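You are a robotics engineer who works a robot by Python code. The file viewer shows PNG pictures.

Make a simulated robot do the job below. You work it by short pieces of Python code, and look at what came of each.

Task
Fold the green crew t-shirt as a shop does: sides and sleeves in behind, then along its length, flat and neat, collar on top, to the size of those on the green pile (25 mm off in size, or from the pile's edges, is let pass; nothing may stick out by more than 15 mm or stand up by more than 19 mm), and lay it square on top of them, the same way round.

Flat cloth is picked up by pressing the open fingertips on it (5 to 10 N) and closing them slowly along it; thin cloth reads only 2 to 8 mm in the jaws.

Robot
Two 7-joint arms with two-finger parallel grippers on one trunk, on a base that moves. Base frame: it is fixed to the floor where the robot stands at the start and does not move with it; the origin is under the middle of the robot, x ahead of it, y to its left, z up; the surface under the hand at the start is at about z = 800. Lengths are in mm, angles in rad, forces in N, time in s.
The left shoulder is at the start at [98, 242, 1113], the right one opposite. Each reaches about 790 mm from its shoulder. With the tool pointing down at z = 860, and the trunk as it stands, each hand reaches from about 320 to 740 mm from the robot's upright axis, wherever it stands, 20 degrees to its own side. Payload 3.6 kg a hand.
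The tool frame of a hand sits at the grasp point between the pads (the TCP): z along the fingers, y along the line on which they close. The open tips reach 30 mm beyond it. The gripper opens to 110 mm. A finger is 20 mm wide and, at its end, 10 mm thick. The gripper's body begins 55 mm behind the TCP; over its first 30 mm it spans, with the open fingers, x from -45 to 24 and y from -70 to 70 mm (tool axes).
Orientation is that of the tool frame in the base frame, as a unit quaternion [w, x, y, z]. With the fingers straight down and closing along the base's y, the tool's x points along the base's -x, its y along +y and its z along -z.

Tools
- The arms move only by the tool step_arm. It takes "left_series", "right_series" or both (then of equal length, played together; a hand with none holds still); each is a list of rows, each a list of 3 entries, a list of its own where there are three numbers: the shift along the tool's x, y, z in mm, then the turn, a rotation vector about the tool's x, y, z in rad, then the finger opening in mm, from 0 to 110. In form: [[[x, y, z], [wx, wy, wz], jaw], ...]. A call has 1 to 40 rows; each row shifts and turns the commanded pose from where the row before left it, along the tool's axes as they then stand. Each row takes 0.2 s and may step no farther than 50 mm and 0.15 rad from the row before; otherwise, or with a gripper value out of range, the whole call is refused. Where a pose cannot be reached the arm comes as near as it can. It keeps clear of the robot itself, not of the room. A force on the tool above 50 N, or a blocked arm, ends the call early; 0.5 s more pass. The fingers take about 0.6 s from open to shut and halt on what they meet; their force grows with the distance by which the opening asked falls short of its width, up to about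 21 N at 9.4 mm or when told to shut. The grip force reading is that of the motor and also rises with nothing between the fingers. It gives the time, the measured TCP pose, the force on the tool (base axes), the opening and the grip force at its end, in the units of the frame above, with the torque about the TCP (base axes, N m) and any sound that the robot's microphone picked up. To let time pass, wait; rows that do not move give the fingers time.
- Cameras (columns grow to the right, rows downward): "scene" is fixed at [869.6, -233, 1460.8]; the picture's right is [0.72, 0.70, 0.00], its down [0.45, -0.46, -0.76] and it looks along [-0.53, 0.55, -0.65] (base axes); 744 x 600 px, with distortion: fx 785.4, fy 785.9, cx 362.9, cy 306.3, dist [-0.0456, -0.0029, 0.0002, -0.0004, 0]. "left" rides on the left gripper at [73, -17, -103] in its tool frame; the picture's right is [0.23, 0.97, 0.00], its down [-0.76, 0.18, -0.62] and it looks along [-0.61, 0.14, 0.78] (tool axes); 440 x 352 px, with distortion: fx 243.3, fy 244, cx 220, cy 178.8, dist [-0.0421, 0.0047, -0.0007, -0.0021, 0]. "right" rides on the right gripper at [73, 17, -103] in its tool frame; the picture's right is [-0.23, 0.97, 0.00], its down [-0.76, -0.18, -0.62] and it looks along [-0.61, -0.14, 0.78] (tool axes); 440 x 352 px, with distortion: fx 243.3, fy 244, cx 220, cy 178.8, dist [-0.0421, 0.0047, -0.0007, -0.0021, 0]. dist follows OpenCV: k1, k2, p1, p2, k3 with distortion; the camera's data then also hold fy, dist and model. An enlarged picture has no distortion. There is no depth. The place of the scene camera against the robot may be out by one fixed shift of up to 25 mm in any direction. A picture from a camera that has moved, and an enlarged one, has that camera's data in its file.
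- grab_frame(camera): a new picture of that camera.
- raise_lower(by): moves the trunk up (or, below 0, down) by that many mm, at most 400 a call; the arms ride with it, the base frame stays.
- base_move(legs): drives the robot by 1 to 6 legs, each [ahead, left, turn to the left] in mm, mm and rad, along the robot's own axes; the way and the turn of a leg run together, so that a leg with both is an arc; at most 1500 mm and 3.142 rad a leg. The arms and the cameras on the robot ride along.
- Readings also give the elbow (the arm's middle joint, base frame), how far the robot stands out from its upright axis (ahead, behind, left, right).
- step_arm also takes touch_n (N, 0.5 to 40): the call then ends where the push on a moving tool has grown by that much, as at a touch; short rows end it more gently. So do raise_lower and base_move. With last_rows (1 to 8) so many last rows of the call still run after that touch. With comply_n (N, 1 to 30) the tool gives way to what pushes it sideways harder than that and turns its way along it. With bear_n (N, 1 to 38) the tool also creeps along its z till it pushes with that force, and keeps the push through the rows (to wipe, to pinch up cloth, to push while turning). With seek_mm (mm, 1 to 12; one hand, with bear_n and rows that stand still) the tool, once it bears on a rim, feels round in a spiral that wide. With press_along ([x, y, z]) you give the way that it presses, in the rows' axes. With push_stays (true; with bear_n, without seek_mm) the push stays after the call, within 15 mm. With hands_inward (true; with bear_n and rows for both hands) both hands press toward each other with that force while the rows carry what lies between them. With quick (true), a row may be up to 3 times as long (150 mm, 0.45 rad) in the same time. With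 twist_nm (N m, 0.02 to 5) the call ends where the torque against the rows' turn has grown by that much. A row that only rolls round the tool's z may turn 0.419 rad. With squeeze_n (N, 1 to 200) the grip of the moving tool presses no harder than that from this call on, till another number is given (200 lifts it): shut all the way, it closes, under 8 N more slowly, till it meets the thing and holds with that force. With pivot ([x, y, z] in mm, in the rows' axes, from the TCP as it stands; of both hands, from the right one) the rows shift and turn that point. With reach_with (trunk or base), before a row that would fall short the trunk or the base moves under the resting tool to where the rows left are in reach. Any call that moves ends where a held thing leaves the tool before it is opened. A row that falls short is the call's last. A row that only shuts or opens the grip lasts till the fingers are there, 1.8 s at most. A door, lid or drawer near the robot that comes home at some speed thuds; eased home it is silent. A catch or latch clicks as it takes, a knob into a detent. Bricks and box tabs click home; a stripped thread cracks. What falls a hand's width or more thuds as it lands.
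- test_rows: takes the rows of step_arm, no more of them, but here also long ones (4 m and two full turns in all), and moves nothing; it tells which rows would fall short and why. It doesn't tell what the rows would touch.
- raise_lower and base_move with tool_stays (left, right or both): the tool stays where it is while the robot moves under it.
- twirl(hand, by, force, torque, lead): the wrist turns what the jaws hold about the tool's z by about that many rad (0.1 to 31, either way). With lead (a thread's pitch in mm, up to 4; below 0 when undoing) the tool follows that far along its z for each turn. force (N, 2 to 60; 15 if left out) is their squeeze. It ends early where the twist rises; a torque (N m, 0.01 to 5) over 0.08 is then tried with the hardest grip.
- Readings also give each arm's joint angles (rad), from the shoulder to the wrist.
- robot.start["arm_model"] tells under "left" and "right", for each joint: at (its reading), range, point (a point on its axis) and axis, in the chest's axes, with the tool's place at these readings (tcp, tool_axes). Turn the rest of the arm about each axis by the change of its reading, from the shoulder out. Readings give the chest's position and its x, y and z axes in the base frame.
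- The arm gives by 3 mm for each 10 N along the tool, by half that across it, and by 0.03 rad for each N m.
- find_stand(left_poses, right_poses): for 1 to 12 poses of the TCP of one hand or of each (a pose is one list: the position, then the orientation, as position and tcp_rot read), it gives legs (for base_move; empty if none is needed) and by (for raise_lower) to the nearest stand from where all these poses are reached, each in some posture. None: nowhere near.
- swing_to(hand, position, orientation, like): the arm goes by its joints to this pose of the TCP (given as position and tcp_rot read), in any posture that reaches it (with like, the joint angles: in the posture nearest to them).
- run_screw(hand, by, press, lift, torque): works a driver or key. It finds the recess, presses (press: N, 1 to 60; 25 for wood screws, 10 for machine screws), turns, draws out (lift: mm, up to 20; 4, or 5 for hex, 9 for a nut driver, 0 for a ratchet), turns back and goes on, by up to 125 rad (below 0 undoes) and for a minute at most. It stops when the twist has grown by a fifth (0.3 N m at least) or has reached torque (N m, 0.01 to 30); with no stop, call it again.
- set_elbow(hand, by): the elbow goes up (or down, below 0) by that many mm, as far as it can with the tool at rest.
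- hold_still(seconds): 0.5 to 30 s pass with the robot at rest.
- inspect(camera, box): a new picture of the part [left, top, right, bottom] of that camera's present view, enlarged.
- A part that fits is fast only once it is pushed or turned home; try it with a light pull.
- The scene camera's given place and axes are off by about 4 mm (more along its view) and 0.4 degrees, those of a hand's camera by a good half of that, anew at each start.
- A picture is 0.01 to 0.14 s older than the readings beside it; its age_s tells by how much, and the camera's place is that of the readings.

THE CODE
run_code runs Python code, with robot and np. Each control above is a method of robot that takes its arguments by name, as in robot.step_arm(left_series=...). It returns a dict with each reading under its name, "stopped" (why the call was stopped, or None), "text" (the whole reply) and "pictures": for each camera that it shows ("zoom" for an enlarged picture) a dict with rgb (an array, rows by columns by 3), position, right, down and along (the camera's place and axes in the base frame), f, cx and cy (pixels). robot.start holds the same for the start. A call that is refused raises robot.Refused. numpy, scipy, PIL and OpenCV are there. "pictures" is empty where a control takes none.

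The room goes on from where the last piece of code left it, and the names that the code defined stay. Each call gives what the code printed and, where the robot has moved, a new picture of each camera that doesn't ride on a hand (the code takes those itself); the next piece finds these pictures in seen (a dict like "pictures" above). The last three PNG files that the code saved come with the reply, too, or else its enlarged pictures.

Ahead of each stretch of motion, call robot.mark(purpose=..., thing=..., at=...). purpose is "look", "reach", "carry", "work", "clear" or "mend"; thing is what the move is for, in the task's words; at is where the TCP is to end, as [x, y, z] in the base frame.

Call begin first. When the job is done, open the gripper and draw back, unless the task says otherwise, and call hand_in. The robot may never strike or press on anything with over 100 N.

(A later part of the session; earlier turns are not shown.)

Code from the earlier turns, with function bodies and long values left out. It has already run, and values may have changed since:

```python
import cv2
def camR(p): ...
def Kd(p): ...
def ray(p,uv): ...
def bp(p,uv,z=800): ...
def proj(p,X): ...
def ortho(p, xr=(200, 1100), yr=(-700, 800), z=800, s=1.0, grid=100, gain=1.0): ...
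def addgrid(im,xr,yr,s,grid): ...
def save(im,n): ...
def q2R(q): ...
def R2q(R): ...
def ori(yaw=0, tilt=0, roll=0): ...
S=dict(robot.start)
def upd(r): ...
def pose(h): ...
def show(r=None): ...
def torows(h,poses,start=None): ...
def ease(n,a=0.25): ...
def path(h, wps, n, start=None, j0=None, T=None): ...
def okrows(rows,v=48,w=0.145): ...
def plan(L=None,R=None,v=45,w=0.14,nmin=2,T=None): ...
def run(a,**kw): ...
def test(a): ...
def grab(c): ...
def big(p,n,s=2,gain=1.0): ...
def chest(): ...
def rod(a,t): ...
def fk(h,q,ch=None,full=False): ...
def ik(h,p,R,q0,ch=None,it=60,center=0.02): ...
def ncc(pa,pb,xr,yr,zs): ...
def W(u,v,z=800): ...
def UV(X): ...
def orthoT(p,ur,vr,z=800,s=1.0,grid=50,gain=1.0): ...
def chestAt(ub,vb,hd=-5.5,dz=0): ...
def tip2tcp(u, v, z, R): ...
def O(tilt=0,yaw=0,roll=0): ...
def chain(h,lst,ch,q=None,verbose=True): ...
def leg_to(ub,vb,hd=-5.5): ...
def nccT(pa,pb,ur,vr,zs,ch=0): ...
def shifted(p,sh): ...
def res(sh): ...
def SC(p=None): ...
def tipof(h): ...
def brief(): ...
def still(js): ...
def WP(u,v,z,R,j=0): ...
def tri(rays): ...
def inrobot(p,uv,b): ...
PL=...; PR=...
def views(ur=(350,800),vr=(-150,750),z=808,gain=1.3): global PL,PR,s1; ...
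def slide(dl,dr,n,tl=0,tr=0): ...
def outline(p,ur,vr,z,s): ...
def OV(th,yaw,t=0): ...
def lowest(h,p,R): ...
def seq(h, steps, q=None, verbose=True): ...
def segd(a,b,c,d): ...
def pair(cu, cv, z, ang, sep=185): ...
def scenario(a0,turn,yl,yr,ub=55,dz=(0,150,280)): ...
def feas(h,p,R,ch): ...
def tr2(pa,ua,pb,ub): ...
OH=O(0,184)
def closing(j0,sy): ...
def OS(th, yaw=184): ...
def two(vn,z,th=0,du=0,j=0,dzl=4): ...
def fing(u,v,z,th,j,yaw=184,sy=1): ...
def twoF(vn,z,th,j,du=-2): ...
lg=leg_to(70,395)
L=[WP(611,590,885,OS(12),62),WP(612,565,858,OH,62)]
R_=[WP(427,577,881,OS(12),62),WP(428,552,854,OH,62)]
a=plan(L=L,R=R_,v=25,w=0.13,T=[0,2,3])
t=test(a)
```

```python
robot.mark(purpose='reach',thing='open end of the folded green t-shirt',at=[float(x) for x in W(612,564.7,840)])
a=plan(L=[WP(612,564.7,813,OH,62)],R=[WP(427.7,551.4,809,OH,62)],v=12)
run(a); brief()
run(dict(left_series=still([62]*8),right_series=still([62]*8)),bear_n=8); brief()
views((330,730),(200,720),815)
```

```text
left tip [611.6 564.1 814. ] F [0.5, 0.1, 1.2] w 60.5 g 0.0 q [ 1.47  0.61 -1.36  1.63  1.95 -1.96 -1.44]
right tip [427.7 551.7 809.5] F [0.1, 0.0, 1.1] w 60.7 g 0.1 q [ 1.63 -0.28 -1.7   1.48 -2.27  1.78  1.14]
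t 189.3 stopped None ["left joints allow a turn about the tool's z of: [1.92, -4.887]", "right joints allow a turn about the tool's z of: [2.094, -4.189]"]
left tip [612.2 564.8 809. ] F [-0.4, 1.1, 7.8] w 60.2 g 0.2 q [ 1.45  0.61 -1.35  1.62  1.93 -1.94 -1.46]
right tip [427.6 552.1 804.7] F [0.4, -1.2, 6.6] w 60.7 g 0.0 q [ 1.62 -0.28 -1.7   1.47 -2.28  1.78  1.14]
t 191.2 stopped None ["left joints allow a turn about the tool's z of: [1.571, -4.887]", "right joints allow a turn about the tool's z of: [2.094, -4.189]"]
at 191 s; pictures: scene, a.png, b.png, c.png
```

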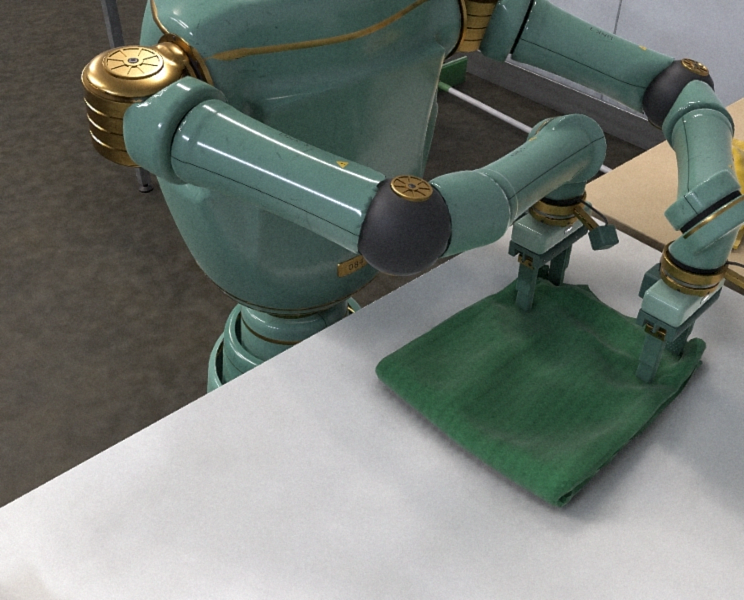

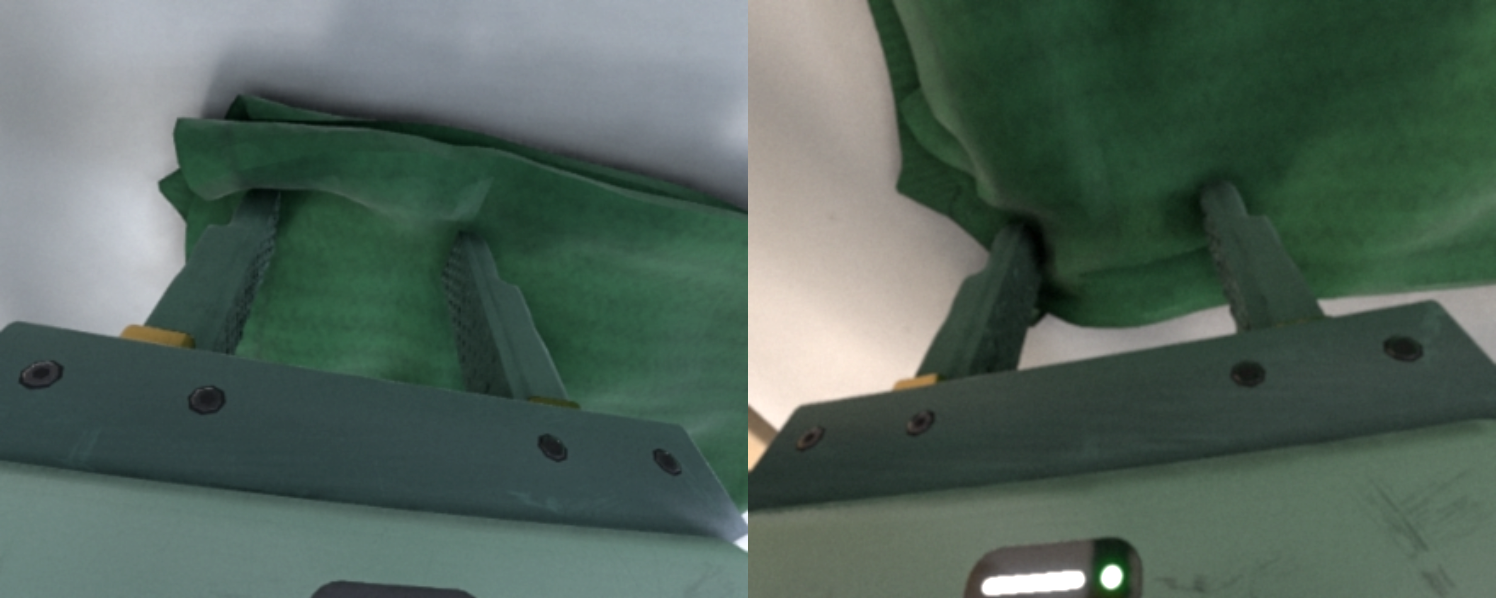

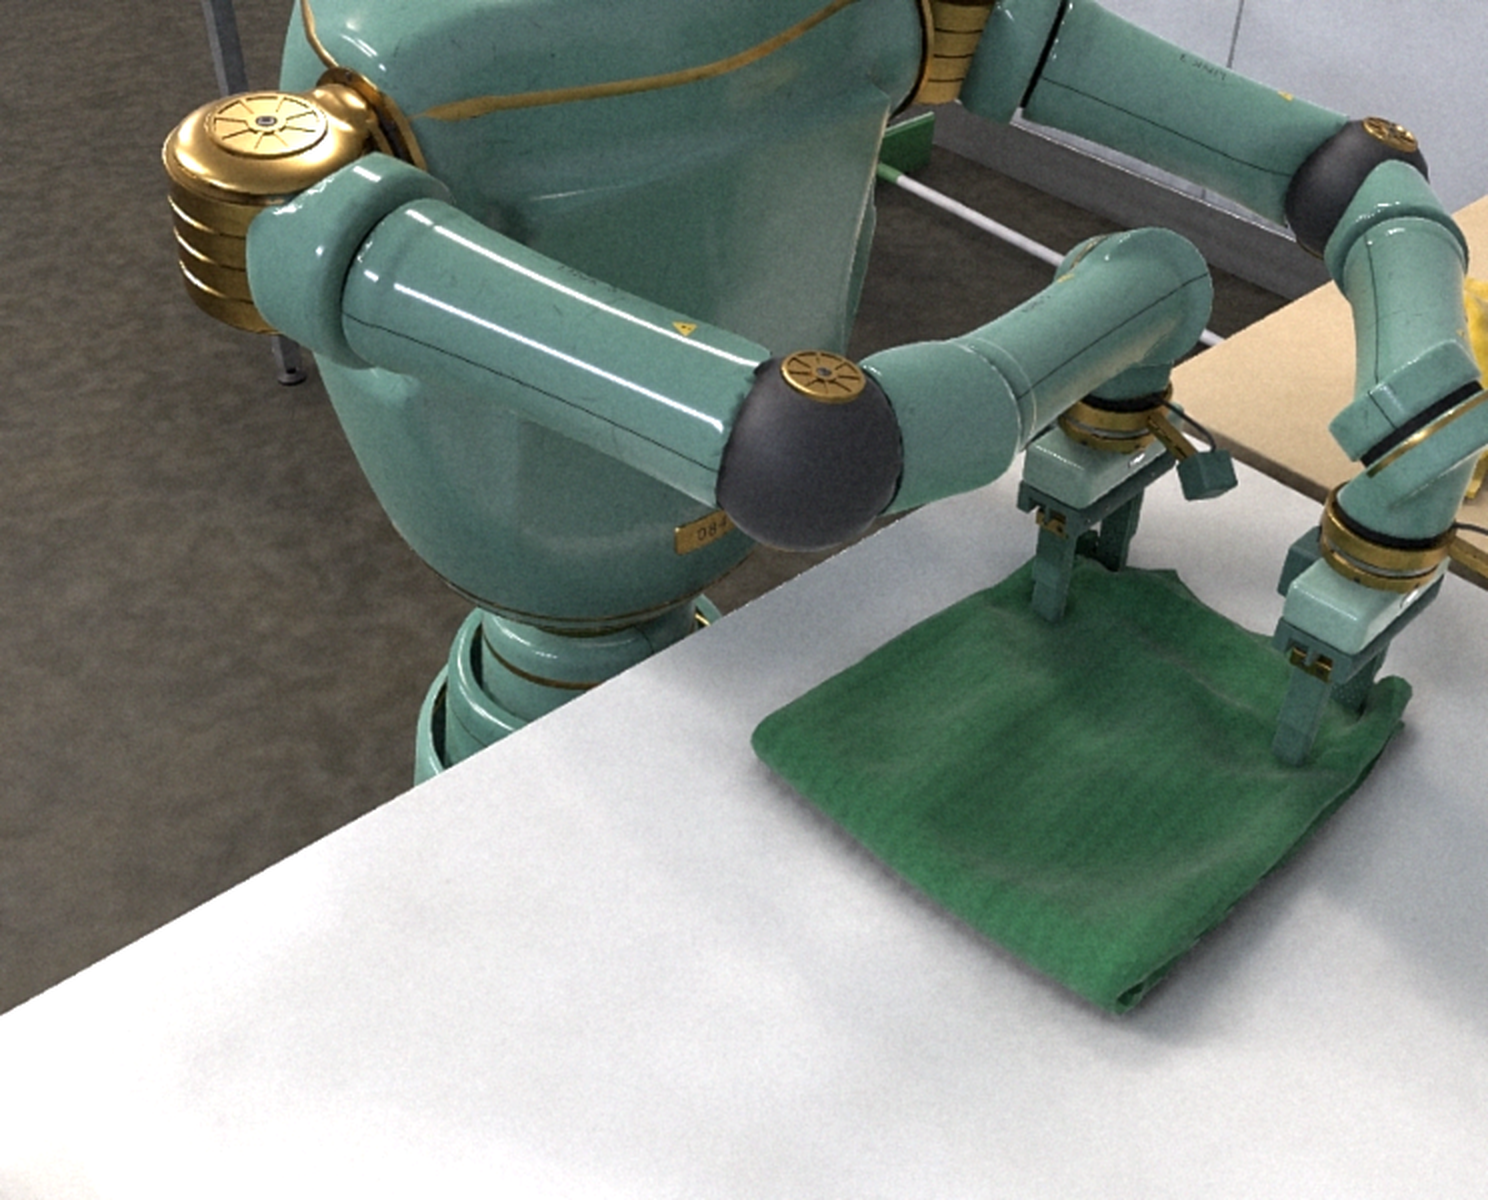

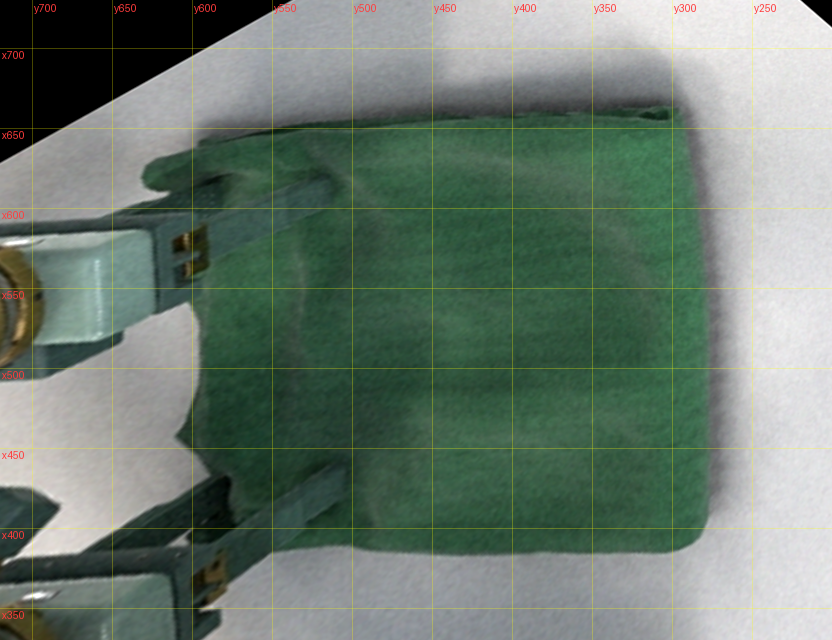

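```python
z1=robot.inspect(camera='left',box=[80,40,300,216])['pictures']['zoom']
z2=robot.inspect(camera='right',box=[70,60,290,236])['pictures']['zoom']
z3=robot.inspect(camera='scene',box=[480,240,720,420])['pictures']['zoom']
def g(im,gain=1.6,w=900):
    return np.clip(cv2.resize(im,(w,int(w*im.shape[0]/im.shape[1])),interpolation=cv2.INTER_CUBIC)*gain,0,255).astype(np.uint8)
save(np.hstack([g(z1['rgb']),g(z2['rgb'])]),'a.png'); save(g(z3['rgb'],1.4,1300),'b.png')
```

```text
at 191 s; pictures: a.png, b.png
```

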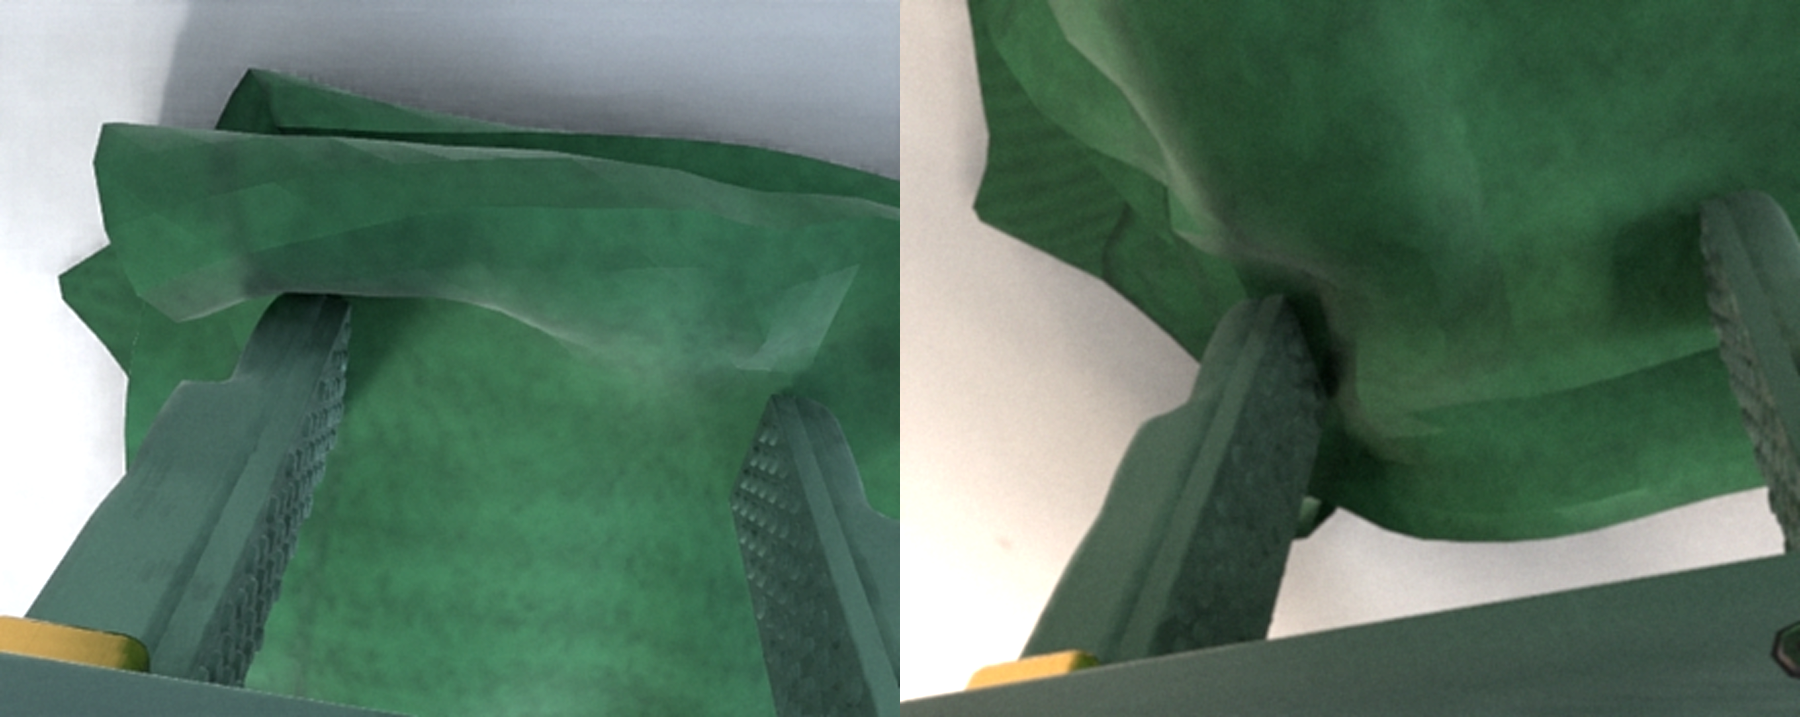

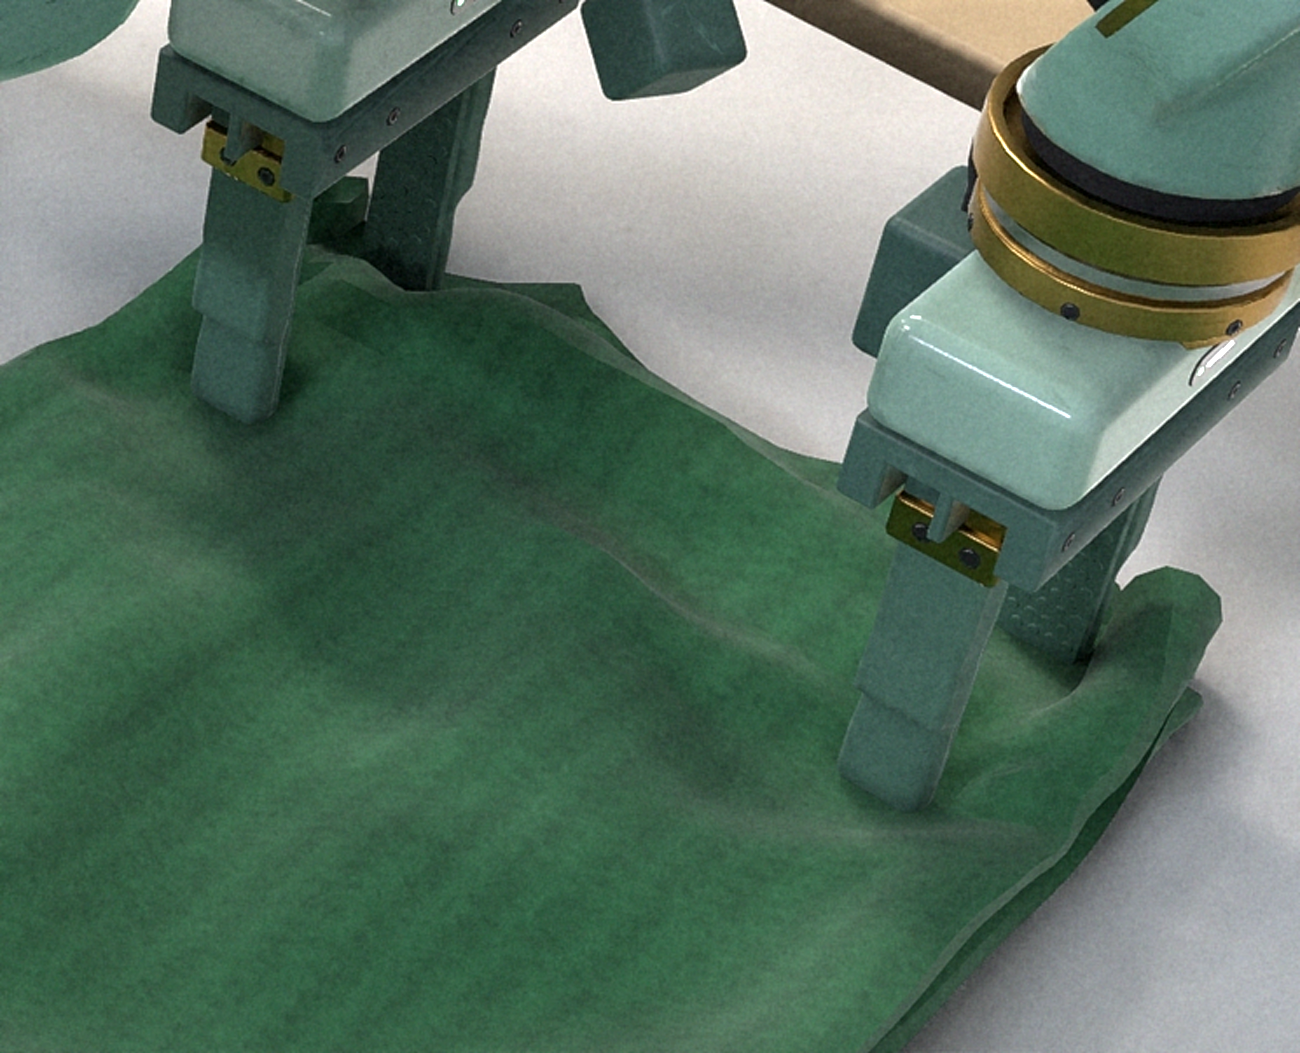

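```python
def closing2(j0,sy,jmin=14):
    js=list(np.arange(j0-3,11,-3))+[0,0,0]; rows=[]; prev=j0
    for j in js:
        d=(max(prev,jmin)-max(j,jmin))/2; rows.append([[0,float(sy*d),0],[0,0,0],float(j)]); prev=j
    return rows
robot.mark(purpose='work',thing='pinch the open end of the folded green t-shirt',at=[float(x) for x in W(613,541,839)])
c=closing2(62,+1)
run(dict(left_series=c,right_series=c),bear_n=8); brief()
views((330,730),(200,720),815)
```

```text
left tip [613.3 540.8 809.9] F [-0.2, 1.2, 7.9] w 7.7 g 18.6 q [ 1.47  0.54 -1.37  1.59  1.94 -1.96 -1.41]
right tip [429.3 528.7 805.4] F [0.4, 2.0, 8.1] w 11.0 g 18.8 q [ 1.62 -0.2  -1.7   1.57 -2.28  1.77  1.16]
t 195.8 stopped None ["left joints allow a turn about the tool's z of: [1.745, -4.887]", "right joints allow a turn about the tool's z of: [2.094, -4.363]"]
at 196 s; pictures: scene, a.png, b.png, c.png
```

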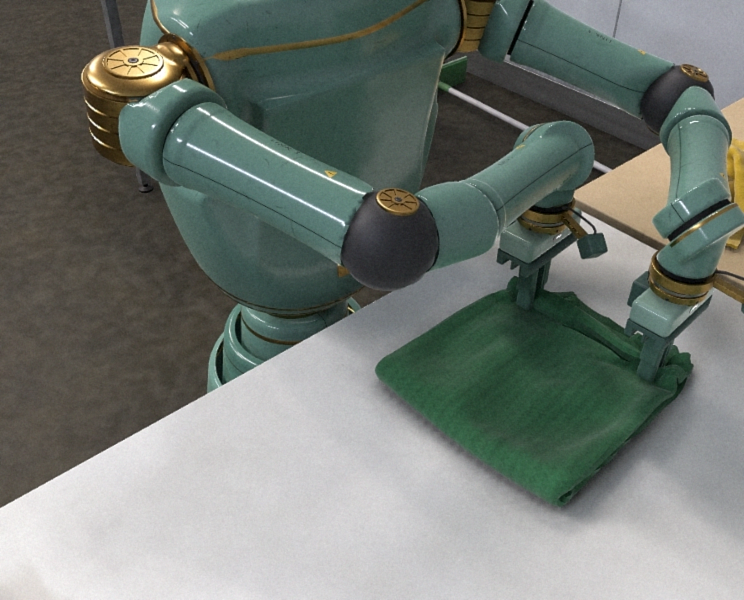

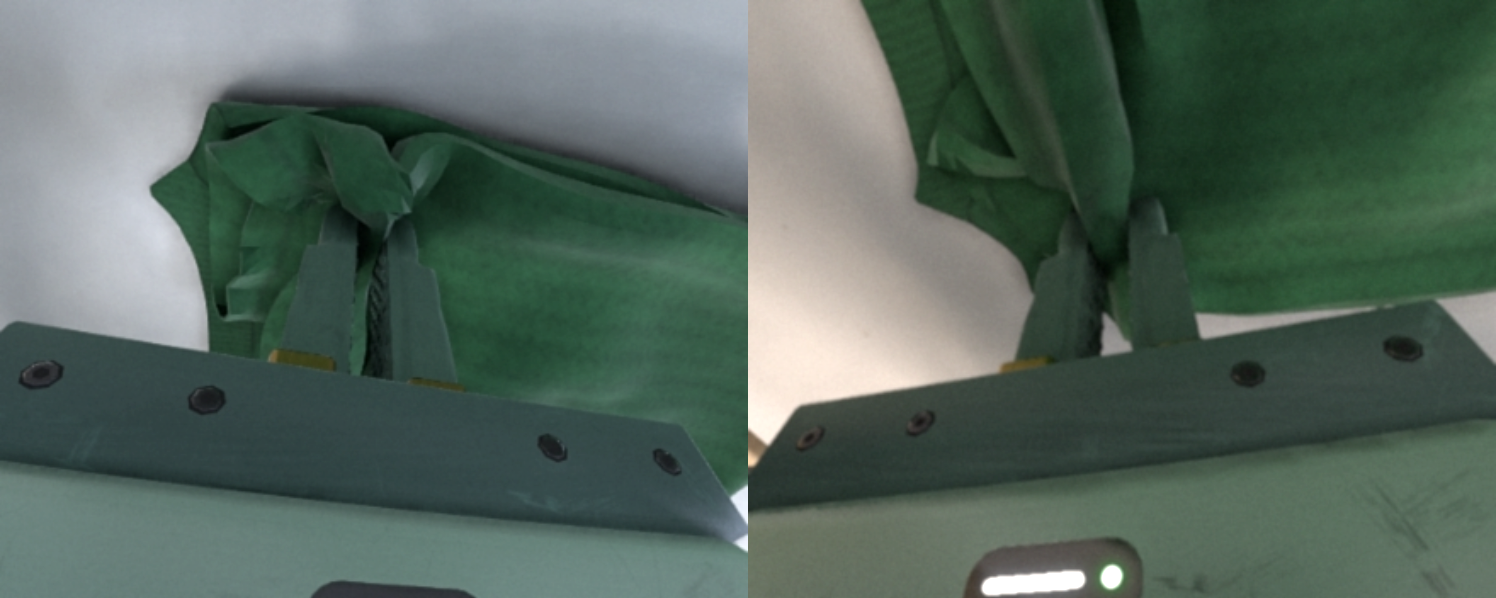

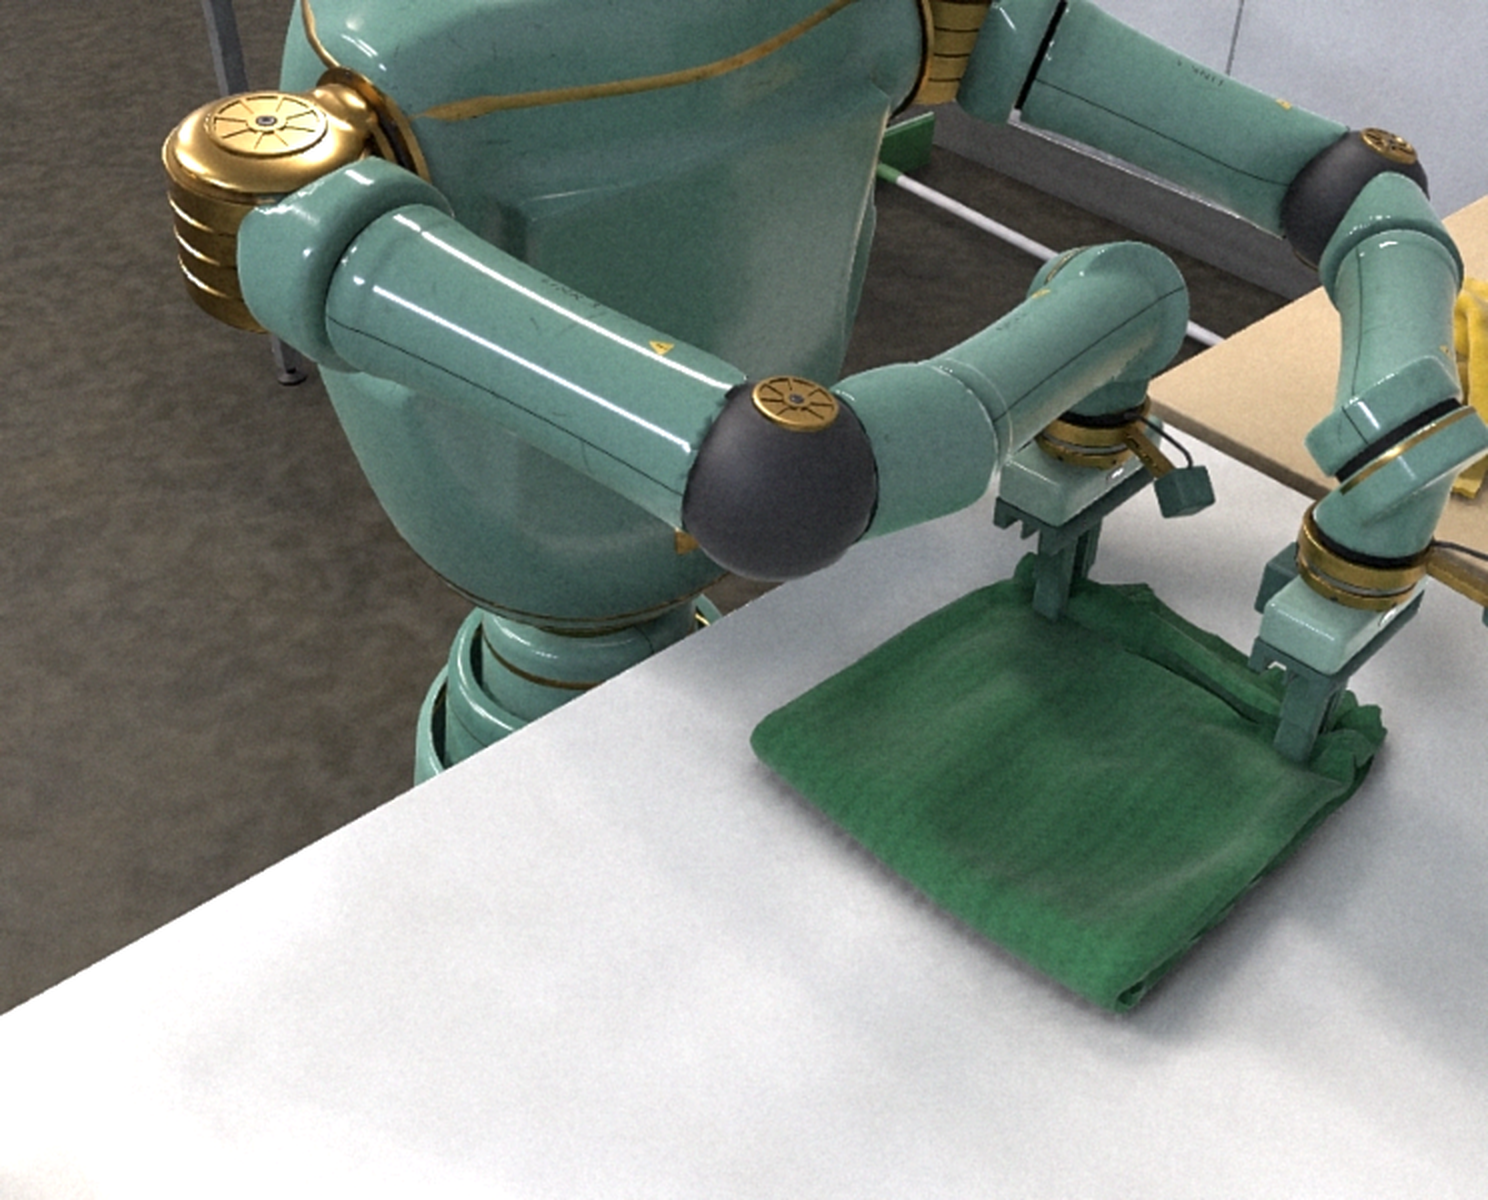

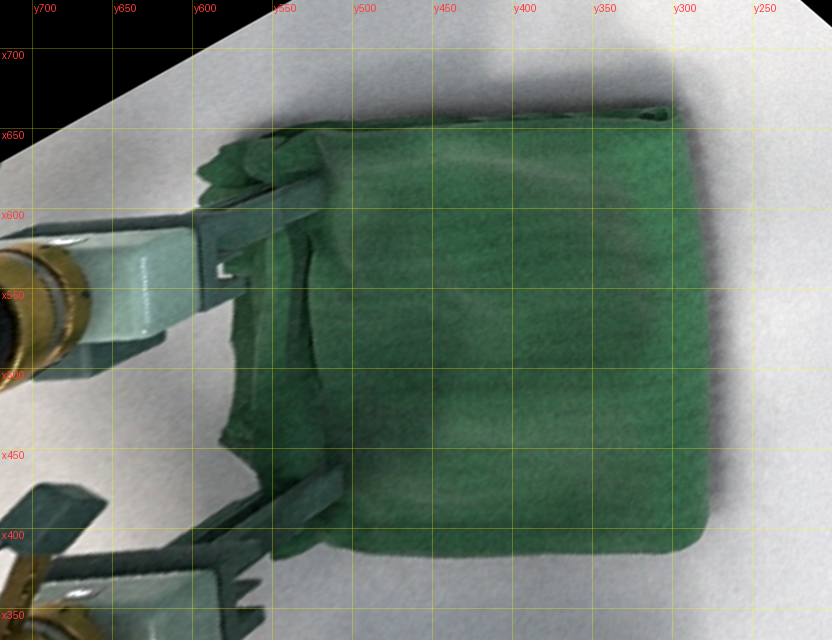

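```python
robot.mark(purpose='carry',thing='folded green t-shirt',at=[float(x) for x in W(615,520,900)])
tl=tipof('left'); tr=tipof('right')
a=plan(L=[WP(tl[0]+1,tl[1]-15,tl[2]+60,OH,0)],R=[WP(tr[0]+1,tr[1]-15,tr[2]+60,OH,0)],v=14)
run(a); brief()
views((330,730),(200,720),815)
```

```text
left tip [614.3 526.1 866.6] F [0.0, -0.1, 0.3] w 7.2 g 17.1 q [ 1.6   0.52 -1.39  1.61  2.1  -2.05 -1.31]
right tip [430.6 513.3 862.4] F [0.5, -0.4, -0.4] w 10.1 g 17.8 q [ 1.74 -0.15 -1.62  1.66 -2.21  1.86  1.15]
t 197.3 stopped None ["left joints allow a turn about the tool's z of: [2.094, -4.887]", "right joints allow a turn about the tool's z of: [2.269, -4.189]"]
at 197 s; pictures: scene, a.png, b.png, c.png
```

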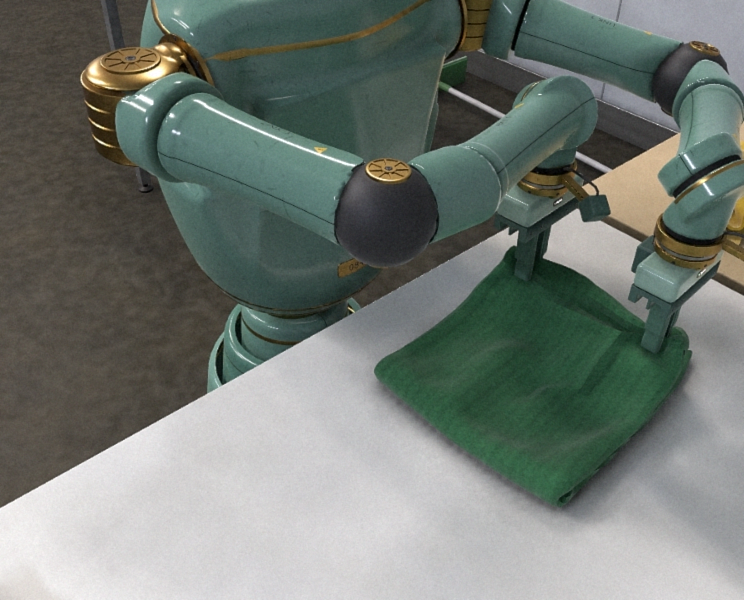

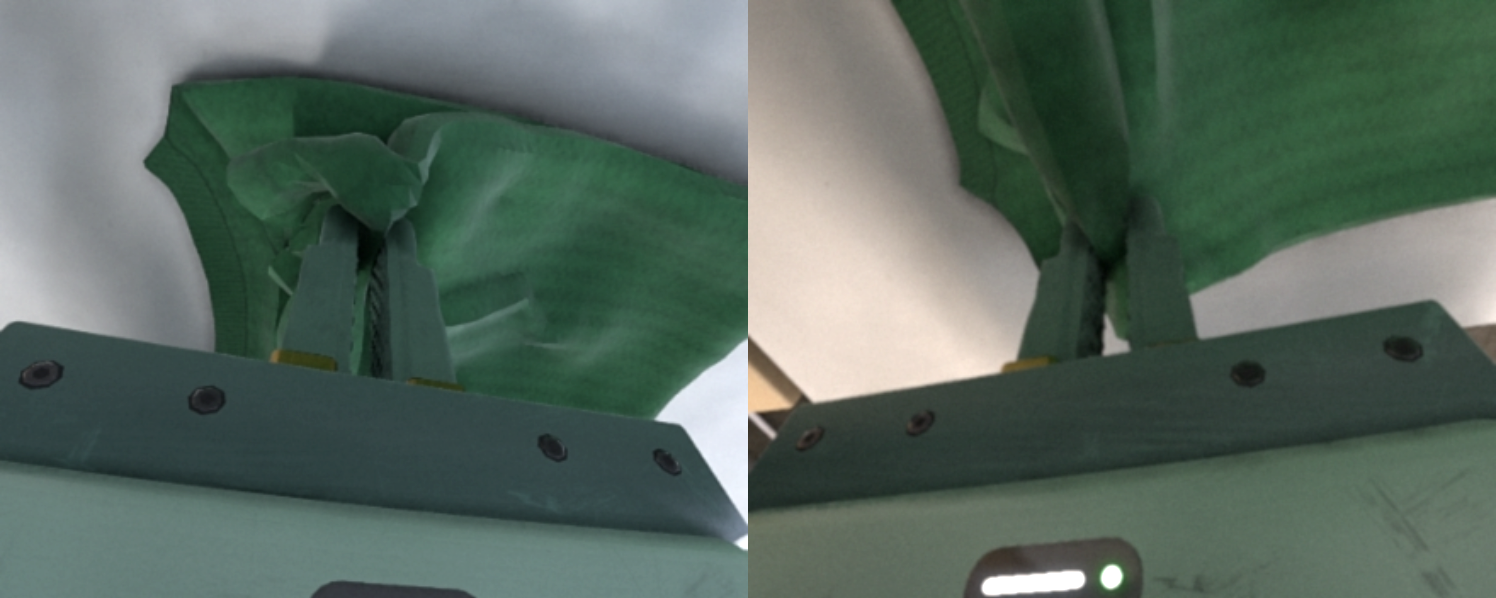

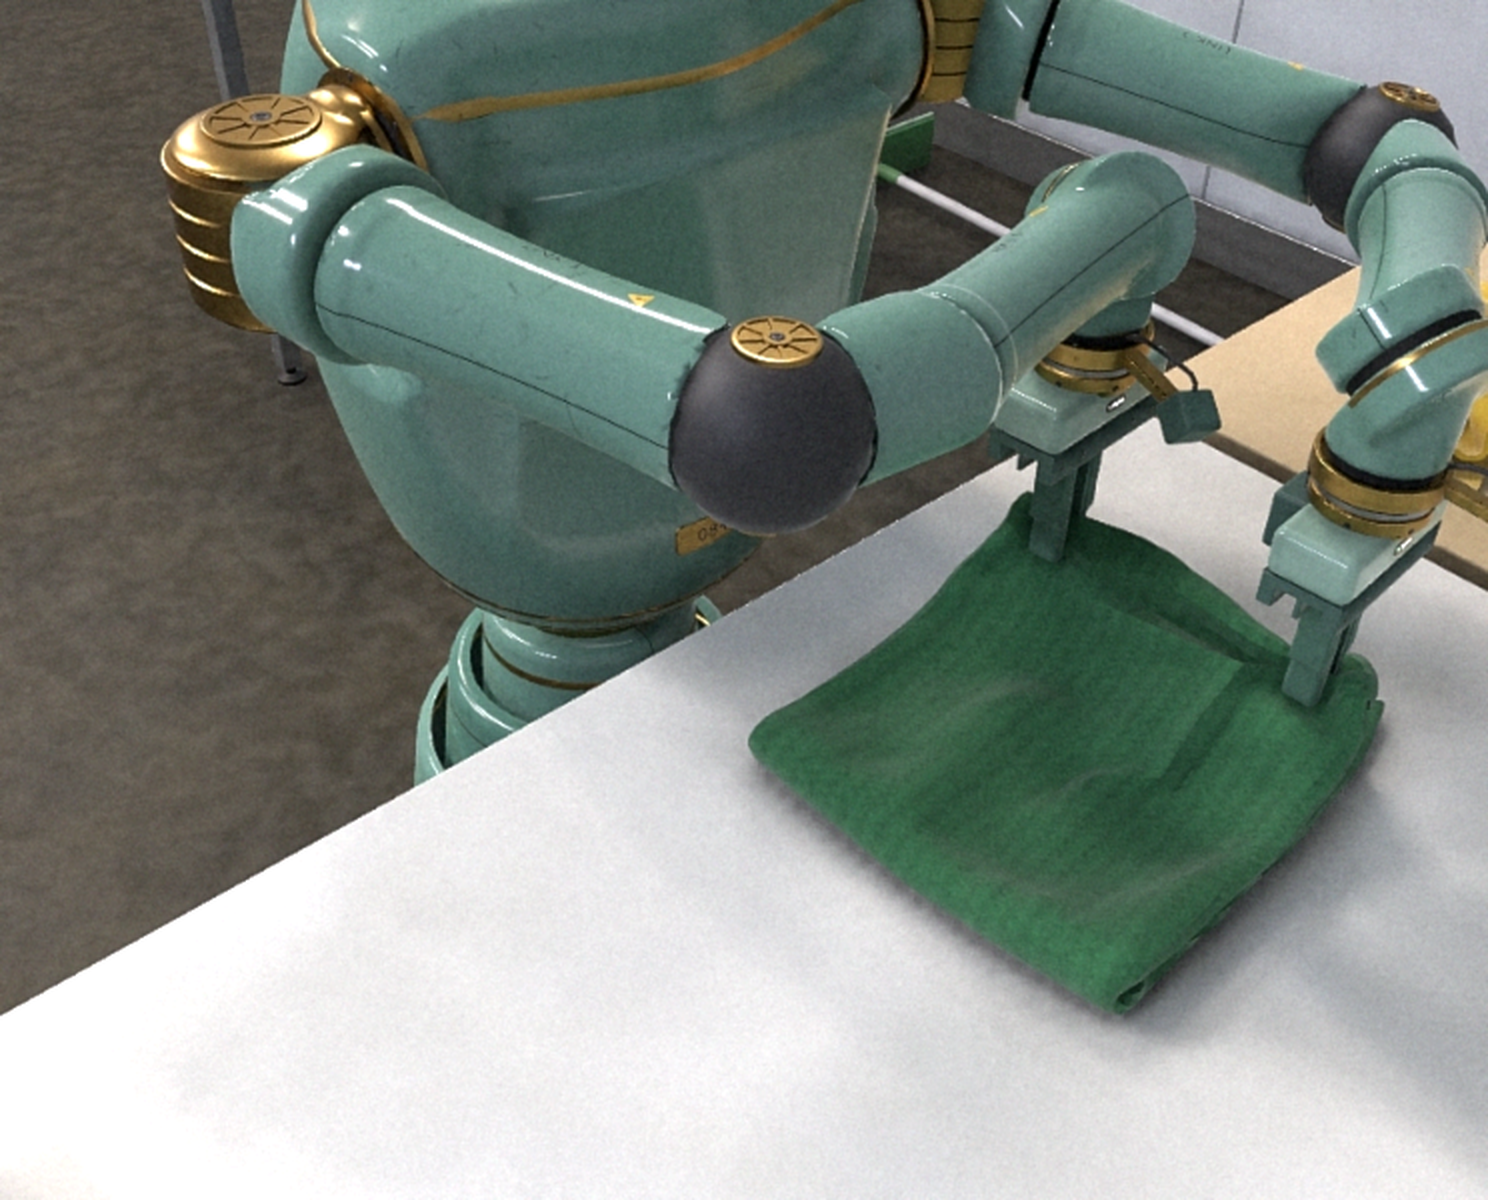

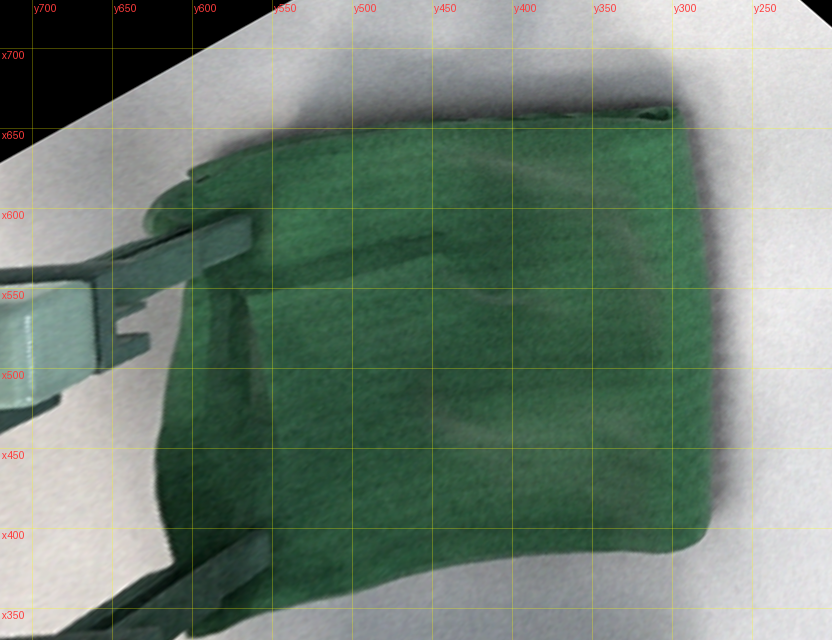

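```python
z1=robot.inspect(camera='left',box=[60,20,320,228])['pictures']['zoom']
z2=robot.inspect(camera='right',box=[60,0,320,208])['pictures']['zoom']
z3=robot.inspect(camera='scene',box=[600,300,720,420])['pictures']['zoom']
save(np.hstack([g(z1['rgb']),g(z2['rgb'])]),'a.png'); save(g(z3['rgb'],1.4,1000),'b.png')
print(z1['rgb'].shape,z3['rgb'].shape)
```

```text
(351, 440, 3) (603, 744, 3)
at 197 s; pictures: a.png, b.png
```

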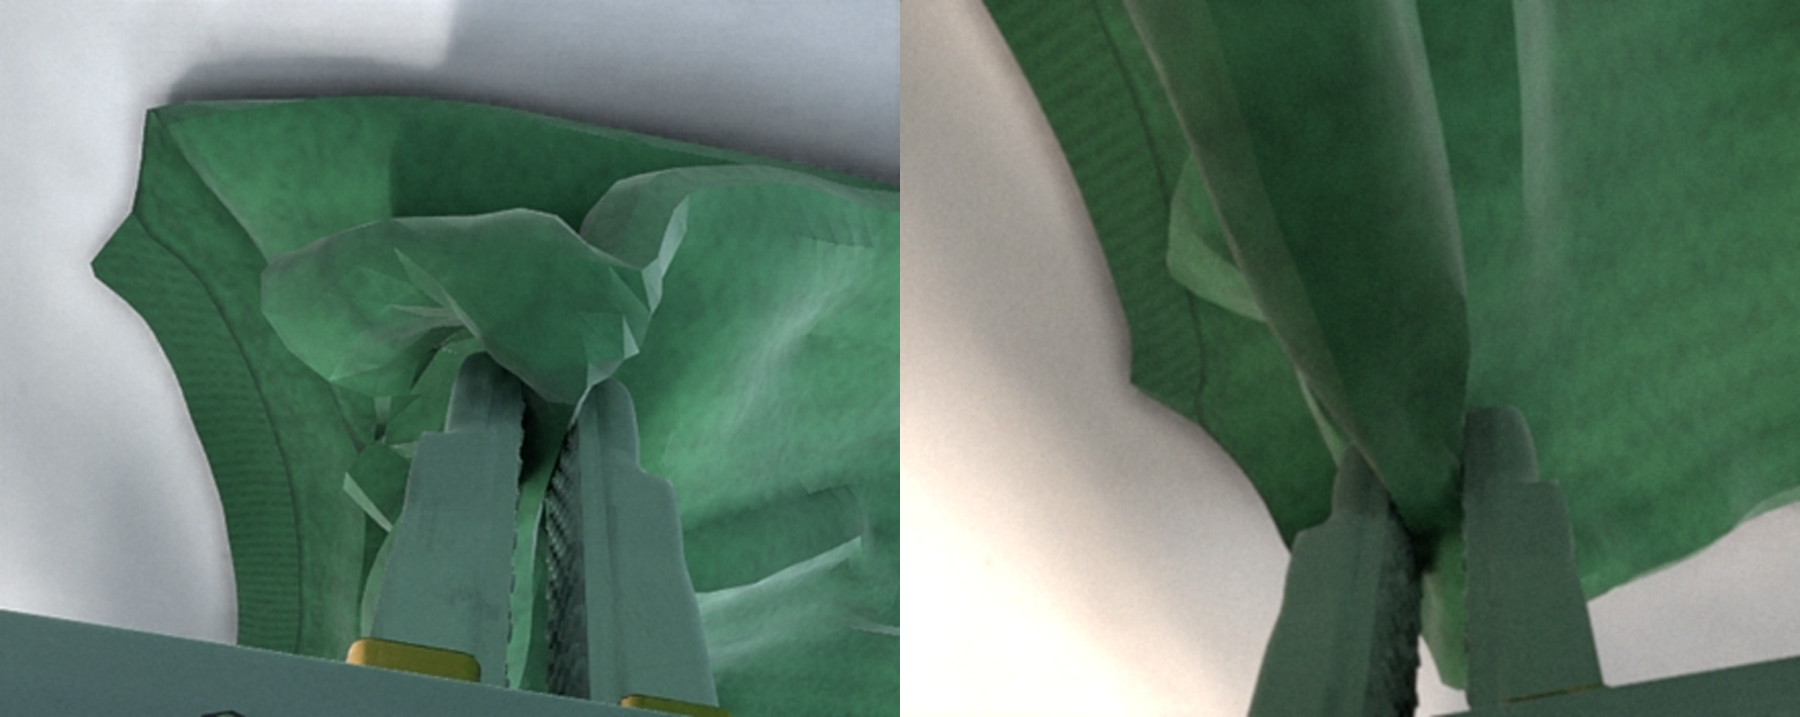

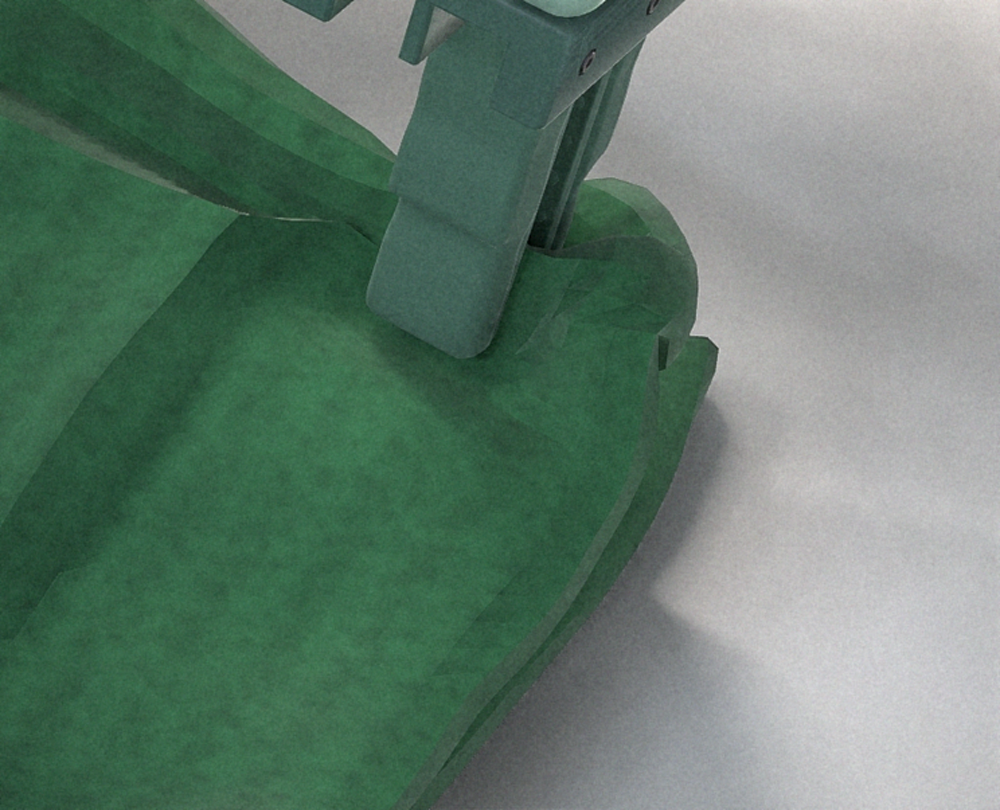

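```python
z3s=SC(z3)
print('far shoulder',tr2(z1,(148*440/900,110*440/900),z3s,(715*.744,345*.744)))
for z in (803,815,830,845,860):
    print(z,'far collar tip',UV(bp(z1,[(91*440/900,264*440/900)],z)[0]),'far shoulder',UV(bp(z1,[(148*440/900,110*440/900)],z)[0]),'near collar tip',UV(bp(z2,[((1131-900)*440/900,383*440/900)],z)[0]))
```

```text
far shoulder (array([620. , 623.3, 796.6]), 3.3)
803 far collar tip [586.7 634.  803. ] far shoulder [625.4 621.  803. ] near collar tip [439.3 591.7 803. ]
815 far collar tip [592.7 628.8 815. ] far shoulder [629.  616.6 815. ] near collar tip [443.4 586.1 815. ]
830 far collar tip [600.3 622.3 830. ] far shoulder [633.6 611.1 830. ] near collar tip [448.6 579.2 830. ]
845 far collar tip [607.8 615.8 845. ] far shoulder [638.2 605.6 845. ] near collar tip [453.7 572.2 845. ]
860 far collar tip [615.4 609.3 860. ] far shoulder [642.8 600.1 860. ] near collar tip [458.8 565.3 860. ]
at 197 s; pictures: none, as the robot has not moved
```

```python
robot.mark(purpose='mend',thing='far pinch on the folded green t-shirt',at=[float(x) for x in W(613,541,841)])
a=plan(L=[WP(613.3,540.8,812,OH,0)],R=[WP(429.3,528.7,807,OH,0)],v=14)
run(a); brief()
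views((330,730),(200,720),815)
```

```text
left tip [613.2 540.1 815.3] F [-0.6, -0.1, 7.8] w 7.2 g 17.5 q [ 1.48  0.55 -1.37  1.6   1.95 -1.96 -1.41]
right tip [429.4 529.  808.9] F [-0.1, -1.6, 5.6] w 10.1 g 17.9 q [ 1.64 -0.2  -1.71  1.58 -2.27  1.76  1.17]
t 199.0 stopped None ["left joints allow a turn about the tool's z of: [1.745, -4.887]", "right joints allow a turn about the tool's z of: [2.094, -4.363]"]
at 199 s; pictures: scene, a.png, b.png, c.png
```

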